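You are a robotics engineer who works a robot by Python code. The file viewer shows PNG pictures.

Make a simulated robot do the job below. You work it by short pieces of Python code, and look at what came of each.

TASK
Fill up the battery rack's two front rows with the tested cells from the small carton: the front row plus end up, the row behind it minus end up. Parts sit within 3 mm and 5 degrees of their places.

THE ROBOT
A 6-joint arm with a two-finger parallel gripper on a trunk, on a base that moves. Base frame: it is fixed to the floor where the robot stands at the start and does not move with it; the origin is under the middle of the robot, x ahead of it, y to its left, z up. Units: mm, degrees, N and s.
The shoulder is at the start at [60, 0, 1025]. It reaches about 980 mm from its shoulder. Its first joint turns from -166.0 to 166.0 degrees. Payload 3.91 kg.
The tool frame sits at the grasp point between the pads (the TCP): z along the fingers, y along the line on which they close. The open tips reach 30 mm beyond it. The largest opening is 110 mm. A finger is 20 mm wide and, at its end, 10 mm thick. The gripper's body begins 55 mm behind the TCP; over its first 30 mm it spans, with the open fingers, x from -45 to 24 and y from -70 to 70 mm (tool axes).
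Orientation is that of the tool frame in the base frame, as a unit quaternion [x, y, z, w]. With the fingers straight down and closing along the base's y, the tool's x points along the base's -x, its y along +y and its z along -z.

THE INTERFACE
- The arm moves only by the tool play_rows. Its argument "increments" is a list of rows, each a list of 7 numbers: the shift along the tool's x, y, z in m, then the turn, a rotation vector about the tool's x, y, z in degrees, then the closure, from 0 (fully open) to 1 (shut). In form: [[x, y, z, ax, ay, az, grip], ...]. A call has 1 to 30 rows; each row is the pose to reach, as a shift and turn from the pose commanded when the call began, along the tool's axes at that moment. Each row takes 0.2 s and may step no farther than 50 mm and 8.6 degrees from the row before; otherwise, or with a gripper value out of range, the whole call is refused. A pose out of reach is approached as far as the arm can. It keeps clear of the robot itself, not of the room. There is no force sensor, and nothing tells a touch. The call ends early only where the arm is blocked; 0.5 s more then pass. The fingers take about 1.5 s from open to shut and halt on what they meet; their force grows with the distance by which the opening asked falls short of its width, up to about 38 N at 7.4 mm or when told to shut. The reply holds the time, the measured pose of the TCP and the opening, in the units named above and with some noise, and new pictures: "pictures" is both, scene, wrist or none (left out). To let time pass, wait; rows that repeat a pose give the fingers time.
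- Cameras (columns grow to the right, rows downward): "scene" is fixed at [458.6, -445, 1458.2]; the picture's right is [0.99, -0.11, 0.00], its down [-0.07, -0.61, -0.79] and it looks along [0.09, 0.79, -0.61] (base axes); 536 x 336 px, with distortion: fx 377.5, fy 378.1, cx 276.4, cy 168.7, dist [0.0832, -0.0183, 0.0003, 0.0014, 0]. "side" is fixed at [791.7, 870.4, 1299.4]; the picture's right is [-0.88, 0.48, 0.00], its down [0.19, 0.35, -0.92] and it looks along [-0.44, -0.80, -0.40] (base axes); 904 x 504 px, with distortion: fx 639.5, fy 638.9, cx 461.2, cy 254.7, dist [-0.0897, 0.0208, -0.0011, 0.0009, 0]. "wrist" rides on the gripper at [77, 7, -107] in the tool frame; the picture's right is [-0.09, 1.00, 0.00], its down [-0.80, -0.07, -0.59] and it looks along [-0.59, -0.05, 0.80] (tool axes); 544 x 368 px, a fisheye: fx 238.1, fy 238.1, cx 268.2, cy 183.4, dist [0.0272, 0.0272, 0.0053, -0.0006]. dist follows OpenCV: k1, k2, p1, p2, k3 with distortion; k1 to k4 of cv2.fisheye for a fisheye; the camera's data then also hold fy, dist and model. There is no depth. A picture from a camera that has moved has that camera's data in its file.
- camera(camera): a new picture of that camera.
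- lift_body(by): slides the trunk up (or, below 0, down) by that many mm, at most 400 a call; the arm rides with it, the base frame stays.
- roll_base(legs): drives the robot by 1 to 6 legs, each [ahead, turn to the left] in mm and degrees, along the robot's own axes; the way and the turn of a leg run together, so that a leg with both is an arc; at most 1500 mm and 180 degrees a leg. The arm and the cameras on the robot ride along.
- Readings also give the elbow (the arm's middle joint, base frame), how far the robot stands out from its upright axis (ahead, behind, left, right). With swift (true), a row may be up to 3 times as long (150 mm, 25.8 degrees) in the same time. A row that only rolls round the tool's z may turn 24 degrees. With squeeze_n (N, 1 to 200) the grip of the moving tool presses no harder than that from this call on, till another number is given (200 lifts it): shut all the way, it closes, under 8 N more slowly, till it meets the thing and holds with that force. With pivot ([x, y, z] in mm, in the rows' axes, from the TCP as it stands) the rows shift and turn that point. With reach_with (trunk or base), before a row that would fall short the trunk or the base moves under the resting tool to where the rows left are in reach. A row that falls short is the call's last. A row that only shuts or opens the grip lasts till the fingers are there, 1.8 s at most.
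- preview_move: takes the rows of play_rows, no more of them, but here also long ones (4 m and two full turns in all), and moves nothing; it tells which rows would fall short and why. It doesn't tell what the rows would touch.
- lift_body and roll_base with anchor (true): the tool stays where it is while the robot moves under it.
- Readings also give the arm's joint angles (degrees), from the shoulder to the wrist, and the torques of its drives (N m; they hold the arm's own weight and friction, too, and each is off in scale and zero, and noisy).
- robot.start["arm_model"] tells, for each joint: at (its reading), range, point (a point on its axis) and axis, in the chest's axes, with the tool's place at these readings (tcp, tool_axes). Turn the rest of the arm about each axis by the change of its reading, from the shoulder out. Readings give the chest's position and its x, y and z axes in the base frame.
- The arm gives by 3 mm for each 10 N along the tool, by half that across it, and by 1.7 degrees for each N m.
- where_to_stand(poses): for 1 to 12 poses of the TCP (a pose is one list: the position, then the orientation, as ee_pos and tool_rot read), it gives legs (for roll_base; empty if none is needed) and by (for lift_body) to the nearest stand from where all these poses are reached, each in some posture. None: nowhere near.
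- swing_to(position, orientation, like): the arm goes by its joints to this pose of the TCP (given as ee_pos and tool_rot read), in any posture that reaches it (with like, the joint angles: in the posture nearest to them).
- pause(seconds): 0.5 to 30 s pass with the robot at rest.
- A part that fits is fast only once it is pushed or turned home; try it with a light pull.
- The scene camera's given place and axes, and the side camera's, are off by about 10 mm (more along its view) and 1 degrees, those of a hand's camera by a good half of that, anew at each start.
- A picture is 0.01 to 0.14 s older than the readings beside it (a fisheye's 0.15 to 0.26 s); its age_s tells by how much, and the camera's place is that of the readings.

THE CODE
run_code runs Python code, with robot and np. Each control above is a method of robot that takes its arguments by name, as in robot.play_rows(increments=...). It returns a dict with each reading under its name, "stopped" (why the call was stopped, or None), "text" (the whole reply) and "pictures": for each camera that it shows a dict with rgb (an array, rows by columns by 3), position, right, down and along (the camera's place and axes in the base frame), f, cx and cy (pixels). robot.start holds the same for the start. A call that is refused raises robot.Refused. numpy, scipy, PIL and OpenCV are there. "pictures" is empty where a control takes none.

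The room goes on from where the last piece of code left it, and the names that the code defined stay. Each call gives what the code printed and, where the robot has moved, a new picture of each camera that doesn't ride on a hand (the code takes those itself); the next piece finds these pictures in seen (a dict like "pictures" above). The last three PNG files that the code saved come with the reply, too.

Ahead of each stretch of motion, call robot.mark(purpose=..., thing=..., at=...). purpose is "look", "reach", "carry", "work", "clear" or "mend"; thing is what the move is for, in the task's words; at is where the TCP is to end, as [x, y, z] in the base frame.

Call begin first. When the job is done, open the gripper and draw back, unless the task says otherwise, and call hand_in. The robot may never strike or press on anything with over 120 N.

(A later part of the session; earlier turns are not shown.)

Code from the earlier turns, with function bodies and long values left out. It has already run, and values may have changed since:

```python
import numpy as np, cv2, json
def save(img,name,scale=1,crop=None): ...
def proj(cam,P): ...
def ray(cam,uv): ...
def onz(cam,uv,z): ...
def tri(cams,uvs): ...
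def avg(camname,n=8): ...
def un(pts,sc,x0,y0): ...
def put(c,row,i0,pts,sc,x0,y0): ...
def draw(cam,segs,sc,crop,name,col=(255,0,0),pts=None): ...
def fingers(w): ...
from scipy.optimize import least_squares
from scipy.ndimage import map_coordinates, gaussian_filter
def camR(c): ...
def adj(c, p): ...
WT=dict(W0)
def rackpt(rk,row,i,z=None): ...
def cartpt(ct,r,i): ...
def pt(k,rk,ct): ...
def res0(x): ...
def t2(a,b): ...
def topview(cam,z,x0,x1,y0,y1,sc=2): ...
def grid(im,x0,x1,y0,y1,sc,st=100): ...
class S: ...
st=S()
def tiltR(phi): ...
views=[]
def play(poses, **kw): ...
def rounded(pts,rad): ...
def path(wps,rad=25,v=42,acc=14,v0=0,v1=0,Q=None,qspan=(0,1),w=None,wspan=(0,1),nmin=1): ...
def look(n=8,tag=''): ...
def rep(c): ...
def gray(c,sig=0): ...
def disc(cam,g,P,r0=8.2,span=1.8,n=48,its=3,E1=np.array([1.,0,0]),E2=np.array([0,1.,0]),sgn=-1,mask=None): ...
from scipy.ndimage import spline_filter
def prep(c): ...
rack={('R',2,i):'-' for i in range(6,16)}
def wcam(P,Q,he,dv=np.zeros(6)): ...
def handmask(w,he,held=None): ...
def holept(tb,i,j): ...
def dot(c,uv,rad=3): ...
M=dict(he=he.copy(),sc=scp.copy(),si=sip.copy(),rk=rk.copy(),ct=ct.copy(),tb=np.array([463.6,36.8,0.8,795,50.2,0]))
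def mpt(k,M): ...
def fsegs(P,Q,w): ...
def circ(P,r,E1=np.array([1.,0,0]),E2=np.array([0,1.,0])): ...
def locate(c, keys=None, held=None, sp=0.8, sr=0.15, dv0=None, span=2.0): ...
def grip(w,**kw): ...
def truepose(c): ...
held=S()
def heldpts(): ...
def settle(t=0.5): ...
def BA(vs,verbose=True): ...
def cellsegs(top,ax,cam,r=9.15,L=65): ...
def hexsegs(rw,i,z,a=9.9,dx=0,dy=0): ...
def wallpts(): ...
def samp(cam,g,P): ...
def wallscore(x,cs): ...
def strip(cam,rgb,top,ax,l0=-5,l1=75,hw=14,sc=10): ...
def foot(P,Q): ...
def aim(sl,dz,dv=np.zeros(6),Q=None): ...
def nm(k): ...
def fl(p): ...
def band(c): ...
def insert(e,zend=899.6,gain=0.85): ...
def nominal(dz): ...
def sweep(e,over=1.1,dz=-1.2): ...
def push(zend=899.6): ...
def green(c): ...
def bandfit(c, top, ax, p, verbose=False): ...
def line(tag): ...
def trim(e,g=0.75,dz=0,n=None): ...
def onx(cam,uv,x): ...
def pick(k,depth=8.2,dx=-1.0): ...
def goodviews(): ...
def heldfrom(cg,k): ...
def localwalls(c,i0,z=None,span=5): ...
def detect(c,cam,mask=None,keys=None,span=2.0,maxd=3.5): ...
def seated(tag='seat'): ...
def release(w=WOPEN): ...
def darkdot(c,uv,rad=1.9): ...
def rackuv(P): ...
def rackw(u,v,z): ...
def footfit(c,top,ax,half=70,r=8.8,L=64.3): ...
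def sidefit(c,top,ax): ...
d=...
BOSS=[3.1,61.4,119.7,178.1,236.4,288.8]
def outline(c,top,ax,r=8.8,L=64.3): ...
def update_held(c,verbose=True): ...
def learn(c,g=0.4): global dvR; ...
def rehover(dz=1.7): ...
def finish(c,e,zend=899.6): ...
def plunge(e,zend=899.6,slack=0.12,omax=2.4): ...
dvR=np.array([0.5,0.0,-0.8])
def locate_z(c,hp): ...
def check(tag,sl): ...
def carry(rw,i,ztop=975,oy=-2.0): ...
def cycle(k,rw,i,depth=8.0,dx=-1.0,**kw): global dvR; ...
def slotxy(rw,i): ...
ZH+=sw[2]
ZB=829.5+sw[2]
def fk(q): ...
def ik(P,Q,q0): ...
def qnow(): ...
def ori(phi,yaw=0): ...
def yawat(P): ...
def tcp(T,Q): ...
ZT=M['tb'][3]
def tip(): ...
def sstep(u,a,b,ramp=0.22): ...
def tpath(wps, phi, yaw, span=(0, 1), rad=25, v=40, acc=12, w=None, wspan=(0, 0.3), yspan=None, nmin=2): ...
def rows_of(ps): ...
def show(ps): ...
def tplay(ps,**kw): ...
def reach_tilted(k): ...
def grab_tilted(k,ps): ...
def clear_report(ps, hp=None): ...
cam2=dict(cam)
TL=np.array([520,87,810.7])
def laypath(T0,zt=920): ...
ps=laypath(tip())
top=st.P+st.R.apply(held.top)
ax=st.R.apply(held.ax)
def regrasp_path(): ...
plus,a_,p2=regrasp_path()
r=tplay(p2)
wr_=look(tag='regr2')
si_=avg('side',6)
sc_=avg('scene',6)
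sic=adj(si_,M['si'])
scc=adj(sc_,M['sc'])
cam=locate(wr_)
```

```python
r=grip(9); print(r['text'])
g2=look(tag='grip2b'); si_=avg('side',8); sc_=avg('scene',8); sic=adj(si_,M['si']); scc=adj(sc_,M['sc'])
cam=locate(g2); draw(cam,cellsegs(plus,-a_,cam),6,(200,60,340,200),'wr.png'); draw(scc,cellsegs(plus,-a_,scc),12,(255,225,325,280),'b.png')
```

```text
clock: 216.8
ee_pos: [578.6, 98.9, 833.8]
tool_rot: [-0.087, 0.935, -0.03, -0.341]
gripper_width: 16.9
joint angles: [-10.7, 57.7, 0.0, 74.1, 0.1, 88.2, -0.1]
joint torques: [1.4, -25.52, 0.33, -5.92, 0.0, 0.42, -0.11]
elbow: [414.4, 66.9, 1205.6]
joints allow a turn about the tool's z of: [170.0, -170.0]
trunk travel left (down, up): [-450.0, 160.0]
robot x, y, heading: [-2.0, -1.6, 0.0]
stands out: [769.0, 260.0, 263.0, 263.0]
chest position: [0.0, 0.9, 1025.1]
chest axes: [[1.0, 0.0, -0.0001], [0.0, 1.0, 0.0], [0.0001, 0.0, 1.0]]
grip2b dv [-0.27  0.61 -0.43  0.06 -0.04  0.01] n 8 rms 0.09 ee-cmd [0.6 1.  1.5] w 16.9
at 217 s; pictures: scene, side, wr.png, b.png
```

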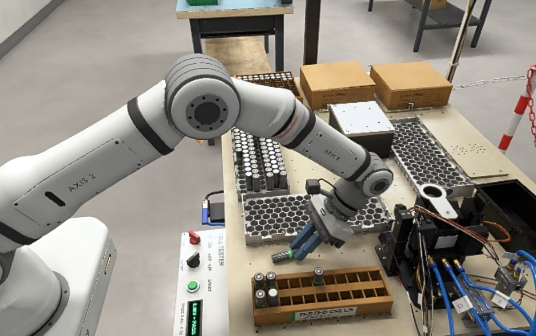

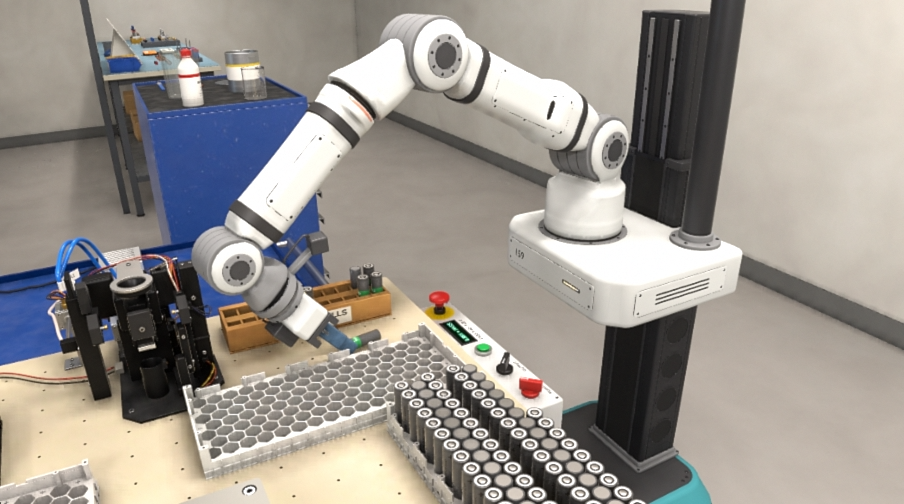

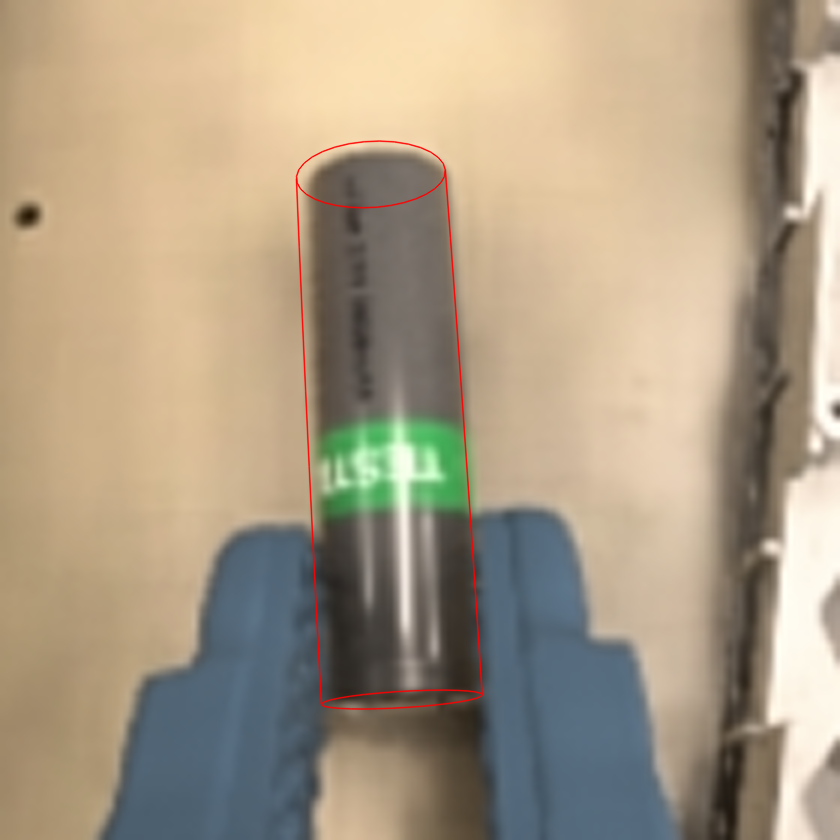

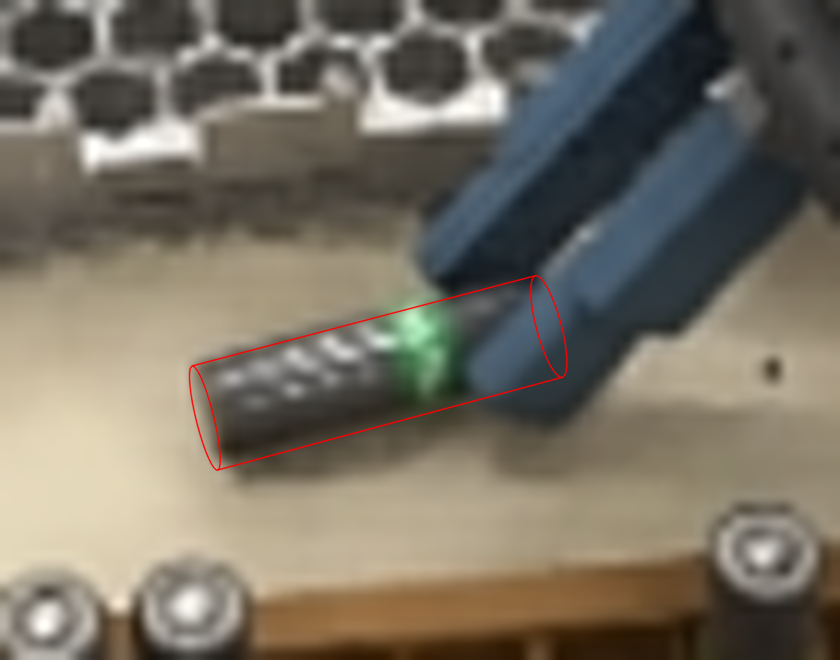

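```python
def edge(cam,g,P,N,span=1.8,sg=1,h=0.05):
    # offset along N of the strongest step (sg=+1: brighter outward) for each point
    ds=np.arange(-span,span+1e-9,h); I=samp(cam,g,P[:,None,:]+ds[None,:,None]*N[:,None,:])
    G=np.gradient(I,axis=1)/h; G=np.abs(G) if sg==0 else sg*G
    k=np.clip(G.argmax(1),1,len(ds)-2); i=np.arange(len(P)); a,b,c_=G[i,k-1],G[i,k],G[i,k+1]
    return ds[k]+h*0.5*(a-c_)/np.minimum(a-2*b+c_,-1e-9),b
def frame(cam,top,ax):
    v=np.array(cam['position'])-top; v=v-ax*(v@ax); d=np.linalg.norm(v); v/=d; return v,np.cross(ax,v),d
def cellmeas(cam,c,top,ax,ls=np.arange(34,62,2.),r=9.05,verbose=True):
    g=prep(c); v,n,d=frame(cam,top,ax); s_=r/d; cc=np.sqrt(1-s_*s_); out={}
    for sg in(-1,1):
        N=np.tile(sg*n*cc+v*s_,(len(ls),1)); P=top+np.outer(ls,ax)+r*N; out['s%+d'%sg]=edge(cam,g,P,N)
    th=np.radians(np.linspace(-45,45,13)); D=np.outer(np.cos(th),v)+np.outer(np.sin(th),n); A=np.tile(ax,(len(th),1))
    G=spline_filter(gaussian_filter(green(c),0.5),order=3)
    out['b0']=edge(cam,G,top+20.4*ax+r*D,A,2.5,1); out['b1']=edge(cam,G,top+31.4*ax+r*D,A,2.5,-1)
    out['foot']=edge(cam,g,top+65*ax+(r-0.2)*D,A,3,1); out['plus']=edge(cam,g,top+(r-0.2)*D,-A,3,1)
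    if verbose:
        print('n',n.round(2))
        for k,(o,s) in out.items(): print(k,'med %.2f'%np.median(o),'str %.1f'%np.median(s),o.round(1))
    return out
for c in (views[-2],g2): o=cellmeas(c['cam'],c,plus,-a_,ls=np.arange(22,64,2.))
```

```text
n [-0.18  0.98 -0.06]
s-1 med -1.41 str 51.7 [-1.1 -1.3 -1.  -1.8 -1.3 -1.4 -1.4 -1.4 -1.3 -1.2 -1.4 -1.4 -1.5 -1.5 -1.6 -1.4 -1.5 -1.3 -1.4 -1.5 -1.6]
s+1 med 0.85 str 38.5 [0.9 1.  0.7 0.8 0.8 1.  1.1 1.2 1.  0.9 0.8 0.9 0.9 0.7 0.8 0.7 0.6 0.7 0.7 0.8 0.9]
b0 med 0.03 str 0.3 [-0.1 -0.3  0.  -0.  -0.   0.   0.   0.   0.2  0.2  0.3  0.1  0.1]
b1 med -0.67 str 0.3 [-0.9 -0.7 -0.8 -0.9 -0.7 -0.8 -0.7 -0.6 -0.6 -0.6 -0.6 -0.6 -0.5]
foot med -0.74 str 62.3 [-1.9 -1.3 -1.1 -1.  -0.8 -0.7 -0.7 -0.6 -0.6 -0.5 -0.4 -0.2  0. ]
plus med 0.83 str 30.1 [0.2 0.2 0.3 1.9 0.8 0.7 0.8 0.9 0.9 0.8 0.7 1.7 1.7]
n [-0.18  0.98 -0.06]
s-1 med -1.06 str 48.4 [-0.8 -0.5 -0.1 -0.2 -0.8 -0.9 -1.  -1.1 -1.1 -1.  -1.1 -1.1 -1.1 -1.1 -1.3 -1.2 -1.3 -1.3 -1.2 -1.2 -1.1]
s+1 med 0.42 str 38.5 [0.4 0.5 0.7 0.4 0.4 0.5 0.5 0.6 0.6 0.4 0.3 0.2 0.3 0.3 0.4 0.4 0.4 0.3 0.4 0.4 0.4]
b0 med -0.25 str 0.3 [-0.6 -0.6 -0.4 -0.2 -0.2 -0.3 -0.2 -0.1 -0.2 -0.  -0.  -0.3 -0.6]
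b1 med -1.04 str 0.3 [-1.4 -1.1 -1.1 -1.  -1.  -1.1 -1.1 -1.  -1.1 -1.  -1.  -0.9 -0.7]
foot med -1.08 str 64.5 [-1.7 -1.6 -1.5 -1.2 -1.  -1.1 -1.1 -1.1 -1.1 -1.  -0.8 -0.6 -0.8]
plus med 1.00 str 36.1 [0.5 0.6 0.7 1.  1.  1.1 1.1 1.2 1.2 1.1 1.3 0.5 0.4]
at 217 s; pictures: none, as the robot has not moved
```

```python
def fit_lying(c,plus,a):
    cam=c['cam']; top=plus.copy(); ax=-a.copy(); ls=np.arange(34,64,2.)
    for it in range(3):
        o=cellmeas(cam,c,top,ax,ls=ls,verbose=False); lat=np.cross(ax,[0,0,1.]); v,n,d=frame(cam,top,ax); lat*=np.sign(lat@n)
        m=(o['s+1'][0]-o['s-1'][0])/2; b=np.polyfit(ls,m,1); sh=(np.median(o['foot'][0][3:10])-np.median(o['plus'][0][3:10]))/2
        top=top+lat*np.polyval(b,0)+ax*sh; ax=ax+lat*b[0]; ax/=np.linalg.norm(ax)
    TP,TQ=truepose(c); return TQ.inv().apply(top-TP),TQ.inv().apply(ax),top,ax
for c in (views[-2],g2):
    ht,ha,tp,ax=fit_lying(c,plus,a_); print(ht.round(2),ha.round(4),(ht+65*ha).round(2),tp.round(2))
held.top,held.ax,held.pol=ht,ha,'+'; held.top0,held.ax0=ht.copy(),ha.copy()
tw=adj(WT,M['he']); ref2=cellmeas(tw,g2,held.top,held.ax)
# orientation that stands the cell upright
rw,i=1,4; held.sl=slotxy(rw,i); held.k=('R',rw,i)
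phi=least_squares(lambda p:ori(p[0],1.1).apply(held.ax)[:1],[-50]).x[0]; print(phi,ori(phi,1.1).apply(held.ax))
QF=ori(phi,1.1); Tof=lambda dz:aim(held.sl,dz,Q=QF)+QF.apply([0,0,30.])
print(Tof(2),Tof(55))
```

```text
[-9.52  1.01 21.16] [ 0.768 -0.005  0.64 ] [40.44  0.66 62.75] [571.62  98.12 809.18]
[-10.16   0.01  21.03] [0.767 0.002 0.642] [39.67  0.13 62.77] [572.07  97.49 809.18]
n [-0.04  1.    0.04]
s-1 med -0.35 str 47.3 [-0.3 -0.3 -0.3 -0.3 -0.3 -0.4 -0.3 -0.3 -0.4 -0.4 -0.5 -0.5 -0.5 -0.5]
s+1 med -0.39 str 38.3 [-0.3 -0.2 -0.1 -0.3 -0.4 -0.5 -0.5 -0.5 -0.4 -0.4 -0.4 -0.4 -0.5 -0.4]
b0 med 0.86 str 0.3 [0.6 0.9 1.  1.  0.8 0.9 1.1 0.8 0.9 1.1 0.8 0.4 0.4]
b1 med 0.09 str 0.3 [ 0.3  0.2  0.1  0.2  0.1  0.1  0.1  0.  -0.  -0.  -0.   0.1  0.2]
foot med -0.03 str 64.8 [-0.2 -0.1  0.   0.2  0.1  0.  -0.  -0.1 -0.1  0.   0.2 -0.1 -0.1]
plus med -0.14 str 35.1 [-0.6 -0.4 -0.2 -0.1 -0.1 -0.   0.1  0.1  0.   0.2 -0.5 -0.6 -0.7]
-50.05445859325416 [ 0.     0.002 -1.   ]
[457.915 376.132 873.531] [457.915 376.132 926.531]
at 217 s; pictures: none, as the robot has not moved
```

```python
T0=tip(); TH=Tof(56)+[-1.5,-2,0]
ps=tpath([[T0[0],T0[1],940],[TH[0],TH[1],945],TH],phi,1.1,span=(0.15,0.9),yspan=(0.1,0.7),rad=[70,14],v=36,acc=9)
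show(ps); print(clear_report(ps,heldpts()))
print([ (foot(p[0],p[1])).round(0).tolist() for p in ps])
```

```text
[559.  94. 813.] 40 10.6 q [-11.  57.  74.  -0.  89.  -0.]
[559.  94. 823.] 40 10.6 q [-11.  56.  74.  -0.  89.  -0.]
[559.  94. 838.] 40 10.4 q [-11.  55.  74.   0.  91.   0.]
[559.  94. 859.] 38 9.7 q [-10.  52.  76.   0.  90.   1.]
[559.  95. 886.] 34 8.7 q [-10.  47.  79.   1.  88.   1.]
[555. 104. 914.] 27 7.6 q [-11.  41.  84.   2.  82.   3.]
[548. 124. 933.] 19 6.5 q [-13.  34.  91.   2.  74.   6.]
[539. 150. 940.] 11 5.4 q [-16.  29.  98.   2.  65.  10.]
[529. 177. 941.] 3 4.4 q [-20.  24. 104.   1.  55.  15.]
[519. 204. 942.] -5 3.3 q [-25.  21. 110.  -3.  45.  23.]
[509. 231. 942.] -13 2.2 q [-30.  18. 115. -11.  36.  36.]
[499. 259. 943.] -21 1.5 q [-36.  16. 119. -25.  29.  55.]
[489. 286. 943.] -30 1.1 q [-42.  16. 122. -47.  26.  81.]
[479. 313. 944.] -38 1.1 q [-48.  17. 124. -69.  29. 107.]
[470. 338. 944.] -44 1.1 q [-54.  19. 125. -82.  34. 124.]
[462. 358. 945.] -48 1.1 q [-57.  21. 124. -87.  39. 131.]
[457. 372. 940.] -50 1.1 q [-59.  23. 123. -88.  41. 134.]
[456. 374. 931.] -50 1.1 q [-60.  24. 123. -89.  41. 136.]
[456. 374. 928.] -50 1.1 q [-60.  25. 123. -90.  41. 136.]
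every row is in reach
[[ 45.3  36.4   4.9   6.6  64.8  49.8  25.    4. ]
 [ 50.9  44.    7.1  16.2  64.8  49.8  25.   13.6]
 [ 60.3  48.   11.2  31.6  65.   50.   25.1  29.1]
 [ 61.8  53.3  21.2  53.1  65.5  54.1  30.6  48.8]
 [ 69.6  67.5  43.6  80.6  68.6  66.7  49.3  72. ]
 [ 88.3  93.6  69.4 108.9  83.6  87.7  61.8  93.3]
 [116.6 122.   89.6 129.5 107.3 111.8  67.1 106. ]
 [143.2 146.4  98.6 138.5 132.9 134.4  67.7 107.6]
 [164.5 167.9 101.  140.8 158.5 156.4  63.3 103.2]
 [187.8 189.5 101.1 140.9 184.5 180.2  59.2  99. ]
 [212.6 212.6 100.1 140.  211.2 205.2  55.9  95.7]
 [238.2 236.5  99.3 139.2 238.2 230.9  53.5  93.4]
 [259.  261.   98.5 138.4 265.2 257.   52.3  92. ]
 [281.  282.6  98.8 137.7 292.3 283.3  58.3  91.6]
 [303.1 301.9 105.  137.2 317.7 308.2  72.4  92.1]
 [321.5 318.6 113.9 137.1 337.8 328.   87.3  92.9]
 [332.8 328.6 117.8 132.6 350.9 340.4  95.9  88.8]
 [332.3 327.1 112.4 123.6 353.  341.6  93.9  79.8]
 [331.2 325.6 109.6 119.7 352.9 341.2  92.3  75.9]]
[[508.0, 85.0, 814.0], [508.0, 85.0, 823.0], [508.0, 85.0, 839.0], [508.0, 86.0, 858.0], [508.0, 88.0, 881.0], [506.0, 98.0, 903.0], [500.0, 119.0, 915.0], [494.0, 146.0, 916.0], [488.0, 174.0, 911.0], [482.0, 202.0, 906.0], [478.0, 230.0, 901.0], [474.0, 258.0, 898.0], [470.0, 286.0, 895.0], [467.0, 313.0, 894.0], [464.0, 338.0, 893.0], [460.0, 358.0, 893.0], [457.0, 372.0, 889.0], [456.0, 374.0, 880.0], [456.0, 374.0, 876.0]]
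at 217 s; pictures: scene, side
```

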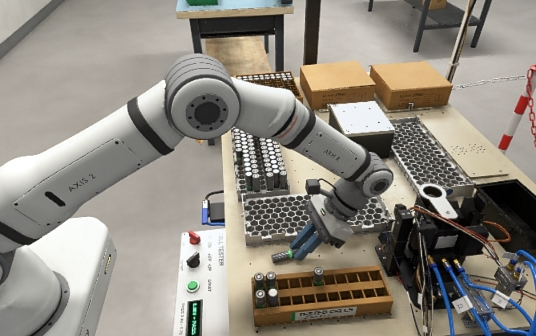

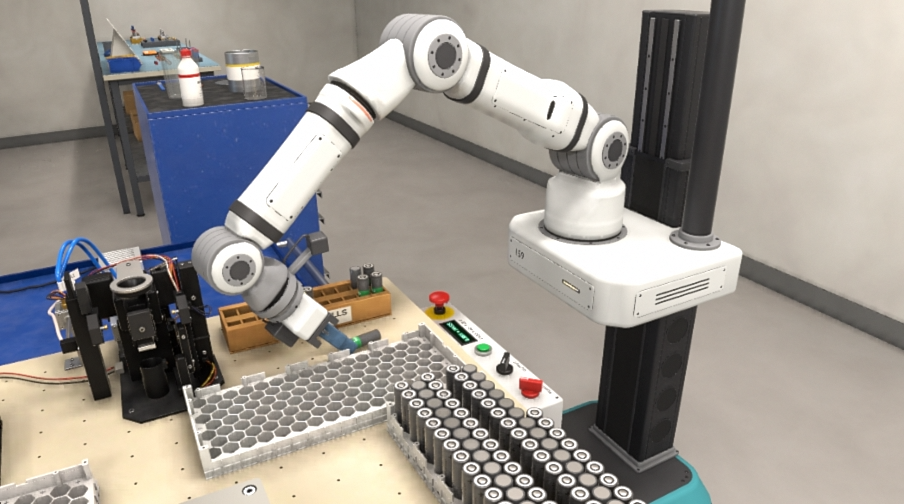

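```python
robot.mark(purpose='carry',thing='tested cell, plus end up, to the rack\'s front row',at=fl(aim(held.sl,-9,Q=QF)))
r=tplay(ps); print(r['text'])
h2=look(tag='high4'); si_=avg('side',16); sc_=avg('scene',16); sic=adj(si_,M['si']); scc=adj(sc_,M['sc'])
top=st.P+st.R.apply(held.top); ax=st.R.apply(held.ax)
u=proj(sic,top+30*ax)[0].astype(int); draw(sic,cellsegs(top,ax,sic),9,(u[0]-55,u[1]-50,u[0]+55,u[1]+55),'a.png')
u=proj(scc,top+30*ax)[0].astype(int); draw(scc,cellsegs(top,ax,scc),14,(u[0]-35,u[1]-25,u[0]+35,u[1]+45),'b.png')
save(h2['rgb'],'wr.png',2.5)
```

```text
clock: 221.0
ee_pos: [434.0, 374.6, 943.9]
tool_rot: [-0.009, 0.906, 0.003, 0.423]
gripper_width: 16.9
joint angles: [-59.8, 25.0, 0.0, 123.3, -90.1, 40.9, 136.6]
joint torques: [1.83, -18.31, 0.41, -5.29, -0.33, 0.6, -0.14]
elbow: [163.3, 176.2, 1371.9]
joints allow a turn about the tool's z of: [30.0, -310.0]
trunk travel left (down, up): [-450.0, 160.0]
robot x, y, heading: [-2.0, -1.6, 0.0]
stands out: [463.0, 260.0, 431.0, 263.0]
chest position: [0.0, 1.0, 1025.0]
chest axes: [[1.0, 0.0, -0.0001], [0.0, 1.0, -0.0001], [0.0001, 0.0001, 1.0]]
at 221 s; pictures: scene, side, a.png, b.png, wr.png
```

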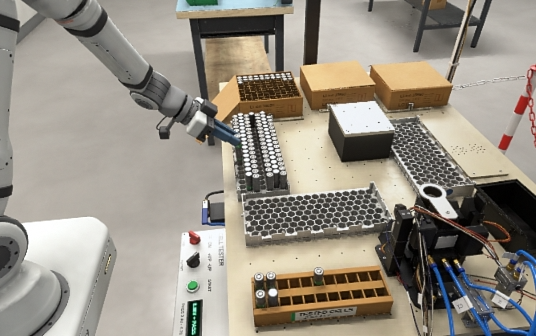

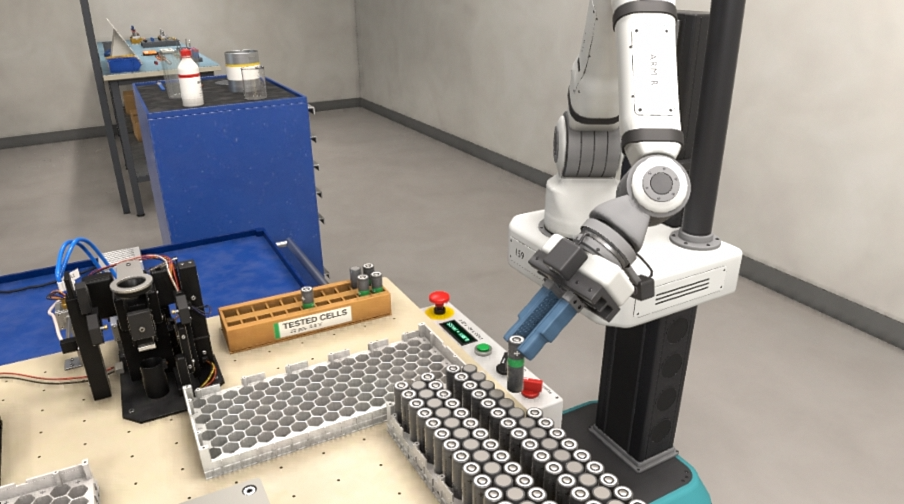

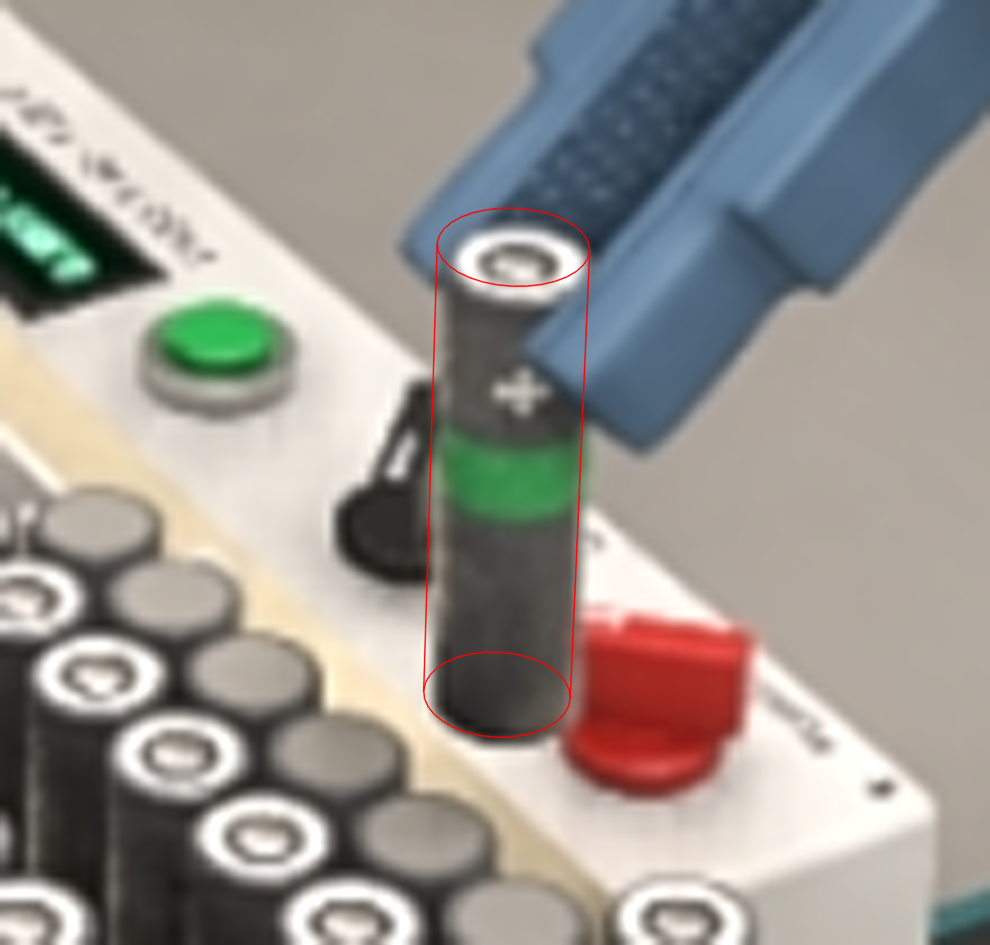

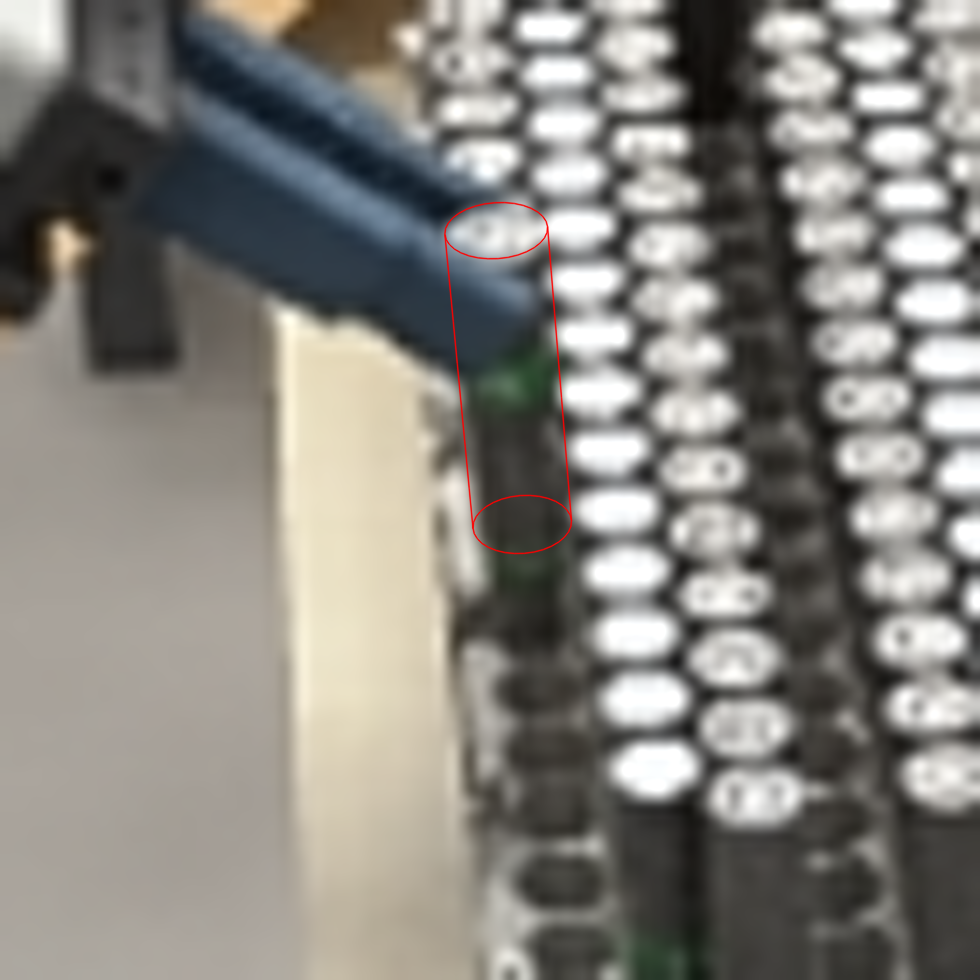

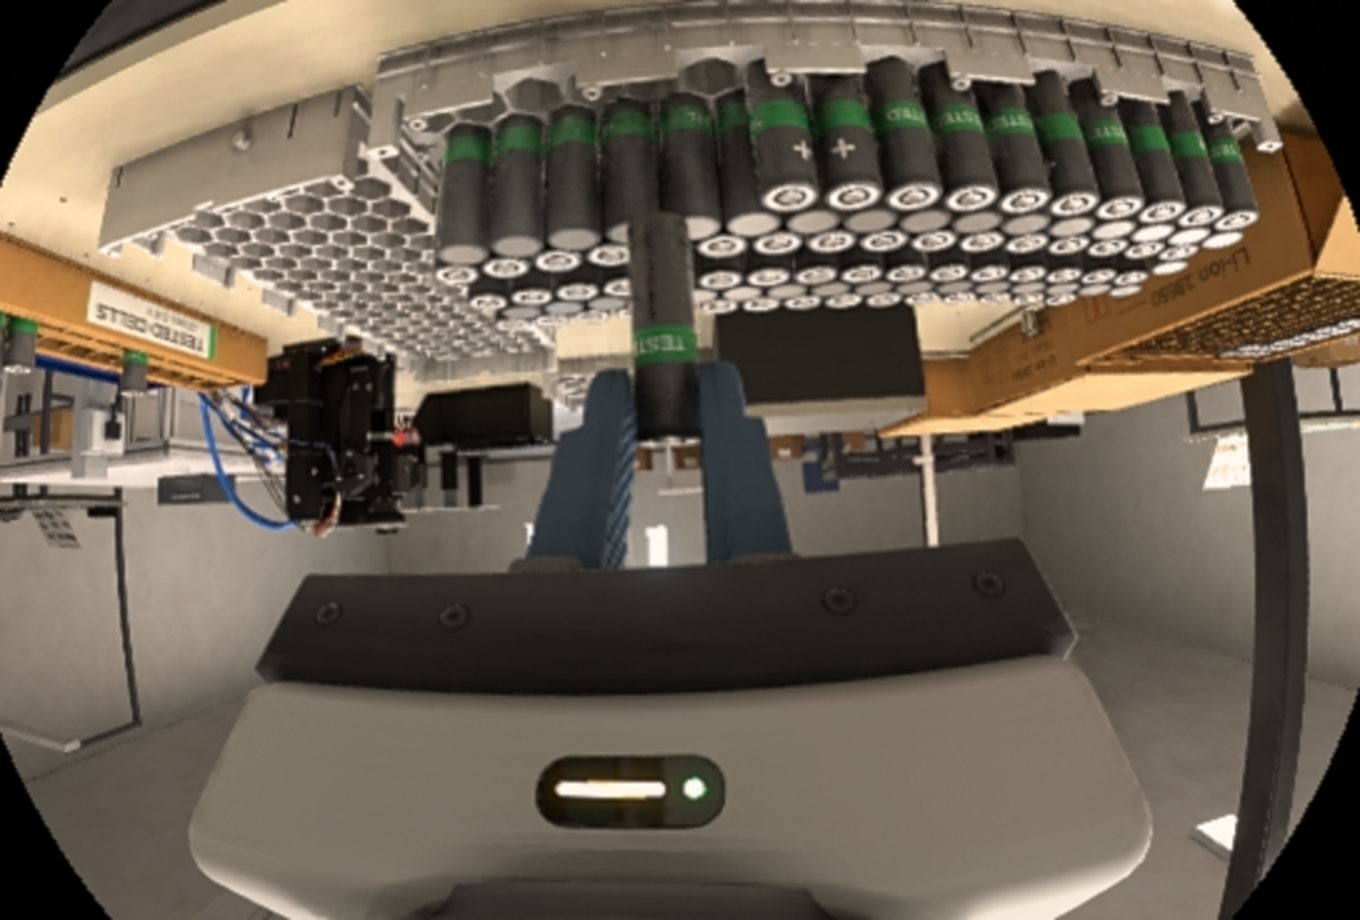

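```python
cam=locate(h2,held=heldpts(),sp=1.5,sr=0.2,dv0=[0,0,-0.5,0,0,0]); print(list(h2['obs']))
o=cellmeas(tw,h2,held.top,held.ax)
TP,TQ=truepose(h2); top=TP+TQ.apply(held.top); ax=TQ.apply(held.ax); print(top,ax)
si_['tag']='si'
d=disc(sic,prep(si_),top,r0=7.8,span=2.2); print('side cam ring',d[0]-top,d[1:])
for k in [('R',1,6),('R',1,7),('R',1,8),('R',3,3),('R',3,4),('R',3,5),('R',3,6)]:
    P=mpt(k,M); d=disc(sic,prep(si_),P,r0=7.8,span=2.2); print(k,(d[0]-P).round(2),np.round(d[1:],2))
o=cellmeas(sic,si_,top,ax,ls=np.arange(22,64,2.))
draw(cam,[circ(mpt(k,M),8) for k in rack if k[1]<=3]+[circ(rackw(-12.05,b,ZB),1.5) for b in BOSS]+[hexsegs(1,j,ZH) for j in range(6)]+cellsegs(top,ax,cam),4,(130,0,510,190),'wr.png')
```

```text
high4 dv [-0.05  1.13  0.34  0.05  0.07  0.09] n 9 rms 0.12 ee-cmd [ 0.6  0.9 -2.9] w 16.9
[('R', 2, 13), ('R', 3, 5), ('R', 3, 9), ('R', 3, 10), ('R', 3, 12), ('R', 1, 14), ('R', 1, 11), ('R', 1, 7), ('R', 1, 6)]
n [-0.04  1.    0.04]
s-1 med -0.40 str 67.0 [-0.3 -0.4 -0.5 -0.8 -0.8 -0.2 -0.1 -0.1 -1.8 -1.8 -0.4 -0.6 -0.2 -0.4]
s+1 med -0.29 str 39.1 [-0.2 -0.2 -0.2 -0.3 -0.3 -0.8  1.8 -1.  -1.4 -1.1 -1.3  1.8 -0.8  0.3]
b0 med 0.78 str 0.3 [0.5 0.8 0.8 0.7 0.9 0.9 1.1 1.1 1.  0.8 0.8 0.2 0.3]
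b1 med 0.02 str 0.3 [ 0.4  0.1  0.1  0.1  0.1  0.1 -0.1  0.  -0.1  0.   0.  -0.  -0.2]
foot med -1.77 str 2.2 [ 1.9  1.3 -0.5 -3.  -2.7 -2.3 -1.7 -2.2 -1.8  2.1 -2.  -2.1 -1.7]
plus med -0.72 str 117.6 [-0.8 -0.7 -0.6 -0.3 -0.3 -1.4 -1.4 -1.3 -1.2  0.  -0.6 -0.7 -0.7]
[456.009 375.309 941.394] [-0.001  0.003 -1.   ]
Traceback (most recent call last):
  File "code86", line 5, in <module>
    d=disc(sic,prep(si_),top,r0=7.8,span=2.2); print('side cam ring',d[0]-top,d[1:])
                                                                     ~^^^
TypeError: 'NoneType' object is not subscriptable
at 221 s; pictures: none, as the robot has not moved
```

```python
for dz in (-1,-2,-3):
    d=disc(sic,prep(si_),top+[0,0,dz],r0=7.8,span=2.0); print('side cam ring',dz,None if d is None else ((d[0]-top).round(2),np.round(d[1:],2)))
for k in [('R',1,6),('R',1,7),('R',1,8),('R',3,3),('R',3,4),('R',3,5),('R',3,6)]:
    P=mpt(k,M); d=disc(sic,prep(si_),P,r0=7.8,span=2.2); print(k,None if d is None else ((d[0]-P).round(2),np.round(d[1:],2)))
o=cellmeas(sic,si_,top+[0,0,-1.5],ax,ls=np.arange(22,64,2.))
draw(cam,[circ(mpt(k,M),8) for k in rack if k[1]<=3]+[circ(rackw(-12.05,b,ZB),1.5) for b in BOSS]+[hexsegs(1,j,ZH) for j in range(6)]+cellsegs(top,ax,cam),4,(130,0,510,190),'wr.png')
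im,n=strip(sic,si_['rgb'],top+[0,0,-1.5],ax,l0=-12,l1=80,hw=20,sc=10); im=im.copy(); im[:,[109,291]]=(255,0,0); im[[120,770],:]=(255,0,0); save(im,'a.png')
```

```text
side cam ring -1 (array([ 0.9 ,  1.64, -1.  ]), array([7.92, 0.31, 0.98]))
side cam ring -2 (array([-0.04,  0.27, -2.  ]), array([7.95, 0.3 , 0.98]))
side cam ring -3 (array([-0.98, -1.11, -3.  ]), array([7.97, 0.3 , 0.98]))
('R', 1, 6) (array([-0.23,  0.4 ,  0.  ]), array([7.69, 0.19, 1.  ]))
('R', 1, 7) (array([-0.27,  0.16,  0.  ]), array([7.87, 0.16, 1.  ]))
('R', 1, 8) (array([-0.3 ,  0.09,  0.  ]), array([7.92, 0.23, 0.98]))
('R', 3, 3) (array([-0.24, -0.04,  0.  ]), array([8.1 , 0.14, 0.9 ]))
('R', 3, 4) (array([-0.21,  0.16,  0.  ]), array([8.1 , 0.23, 1.  ]))
('R', 3, 5) (array([-0.29, -0.02,  0.  ]), array([8.07, 0.11, 1.  ]))
('R', 3, 6) (array([-0.31,  0.03,  0.  ]), array([8.01, 0.14, 1.  ]))
n [ 0.83 -0.56 -0.  ]
s-1 med -0.22 str 36.3 [-0.4 -0.4 -0.1  0.  -0.1 -0.2 -0.1 -0.2 -0.2 -0.3 -0.   0.   0.  -0.  -0.2 -0.3 -0.8 -1.4 -1.4 -1.3 -1.3]
s+1 med -0.85 str 30.5 [-1.5 -1.6  1.8 -0.7 -0.7 -0.8 -0.9 -0.9 -1.  -1.1 -1.2 -1.3 -1.2 -1.1 -1.1 -0.3 -0.2 -0.1 -0.2 -0.2 -0.2]
b0 med 0.36 str 0.2 [0.9 0.6 0.4 0.2 0.1 0.2 0.2 0.5 0.3 0.3 0.5 1.7 2.3]
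b1 med 0.23 str 0.2 [0.7 0.8 0.6 0.4 0.2 0.  0.2 0.1 0.3 0.5 0.2 0.1 0.1]
foot med -0.32 str 76.5 [-0.1 -0.4  0.1 -0.  -0.2 -0.3 -0.3 -0.2 -0.1 -0.5 -0.6 -0.4 -0.7]
plus med -0.25 str 65.3 [ 0.2  0.4 -0.5 -0.9 -0.6 -0.3 -0.2 -0.3 -0.4 -0.4 -0.  -0.1  0.4]
at 221 s; pictures: wr.png, a.png
```

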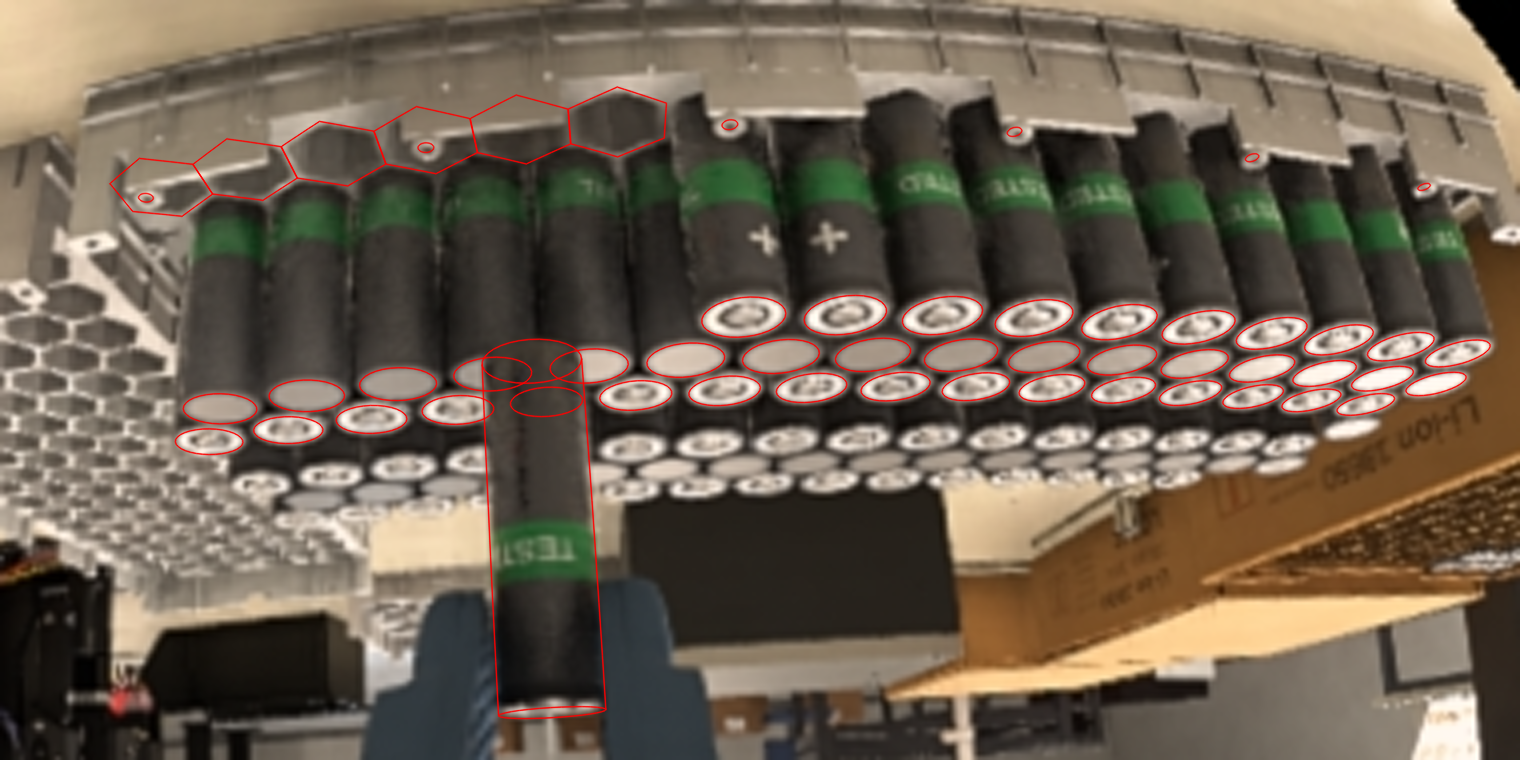

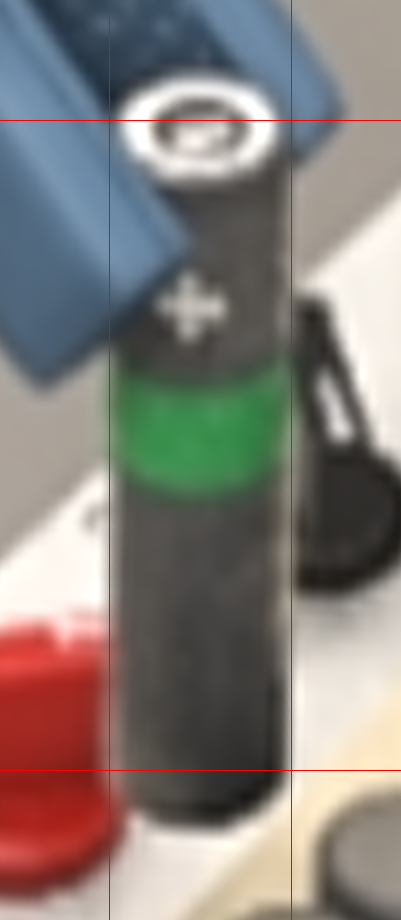

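```python
dvV=dvR.copy(); dvR=np.array([0,0.9,-0.7])
t=nominal(2.2); print(t-st.P)
play(path([t+[-0.6,-0.3,16],t],rad=3,acc=10)); settle()
l2=look(16,tag='low4'); si_=avg('side',16); sic=adj(si_,M['si']); print(st.r['text'])
cam=wcam(st.P,st.R,M['he'],np.r_[dvR,0,0,0]); cam['rgb']=l2['rgb']
top=st.P+dvR+st.R.apply(held.top); ax=st.R.apply(held.ax)
draw(cam,[circ(mpt(k,M),8) for k in rack if k[1]<=3]+[circ(rackw(-12.05,b,ZB),1.5) for b in BOSS]+[hexsegs(1,j,ZH) for j in range(6)]+cellsegs(top,ax,cam),4,(130,30,530,210),'wr.png')
save(l2['rgb'],'b.png',4,(130,30,530,210))
u=proj(sic,top+30*ax)[0].astype(int); draw(sic,cellsegs(top,ax,sic),9,(u[0]-55,u[1]-50,u[0]+55,u[1]+55),'a.png')
```

```text
[  1.5   1.1 -53.1]
clock: 222.8
ee_pos: [435.1, 374.8, 891.2]
tool_rot: [-0.008, 0.906, 0.003, 0.423]
gripper_width: 16.9
joint angles: [-59.6, 31.8, 0.0, 123.6, -98.3, 41.4, 147.3]
joint torques: [1.3, -19.51, 0.25, -4.53, -0.32, 0.79, -0.11]
elbow: [183.5, 207.2, 1343.5]
trunk travel left (down, up): [-450.0, 160.0]
robot x, y, heading: [-2.0, -1.6, 0.0]
stands out: [465.0, 260.0, 431.0, 263.0]
chest position: [0.0, 1.0, 1025.0]
chest axes: [[1.0, 0.0, -0.0001], [0.0, 1.0, -0.0001], [0.0001, 0.0001, 1.0]]
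at 223 s; pictures: scene, side, wr.png, b.png, a.png
```

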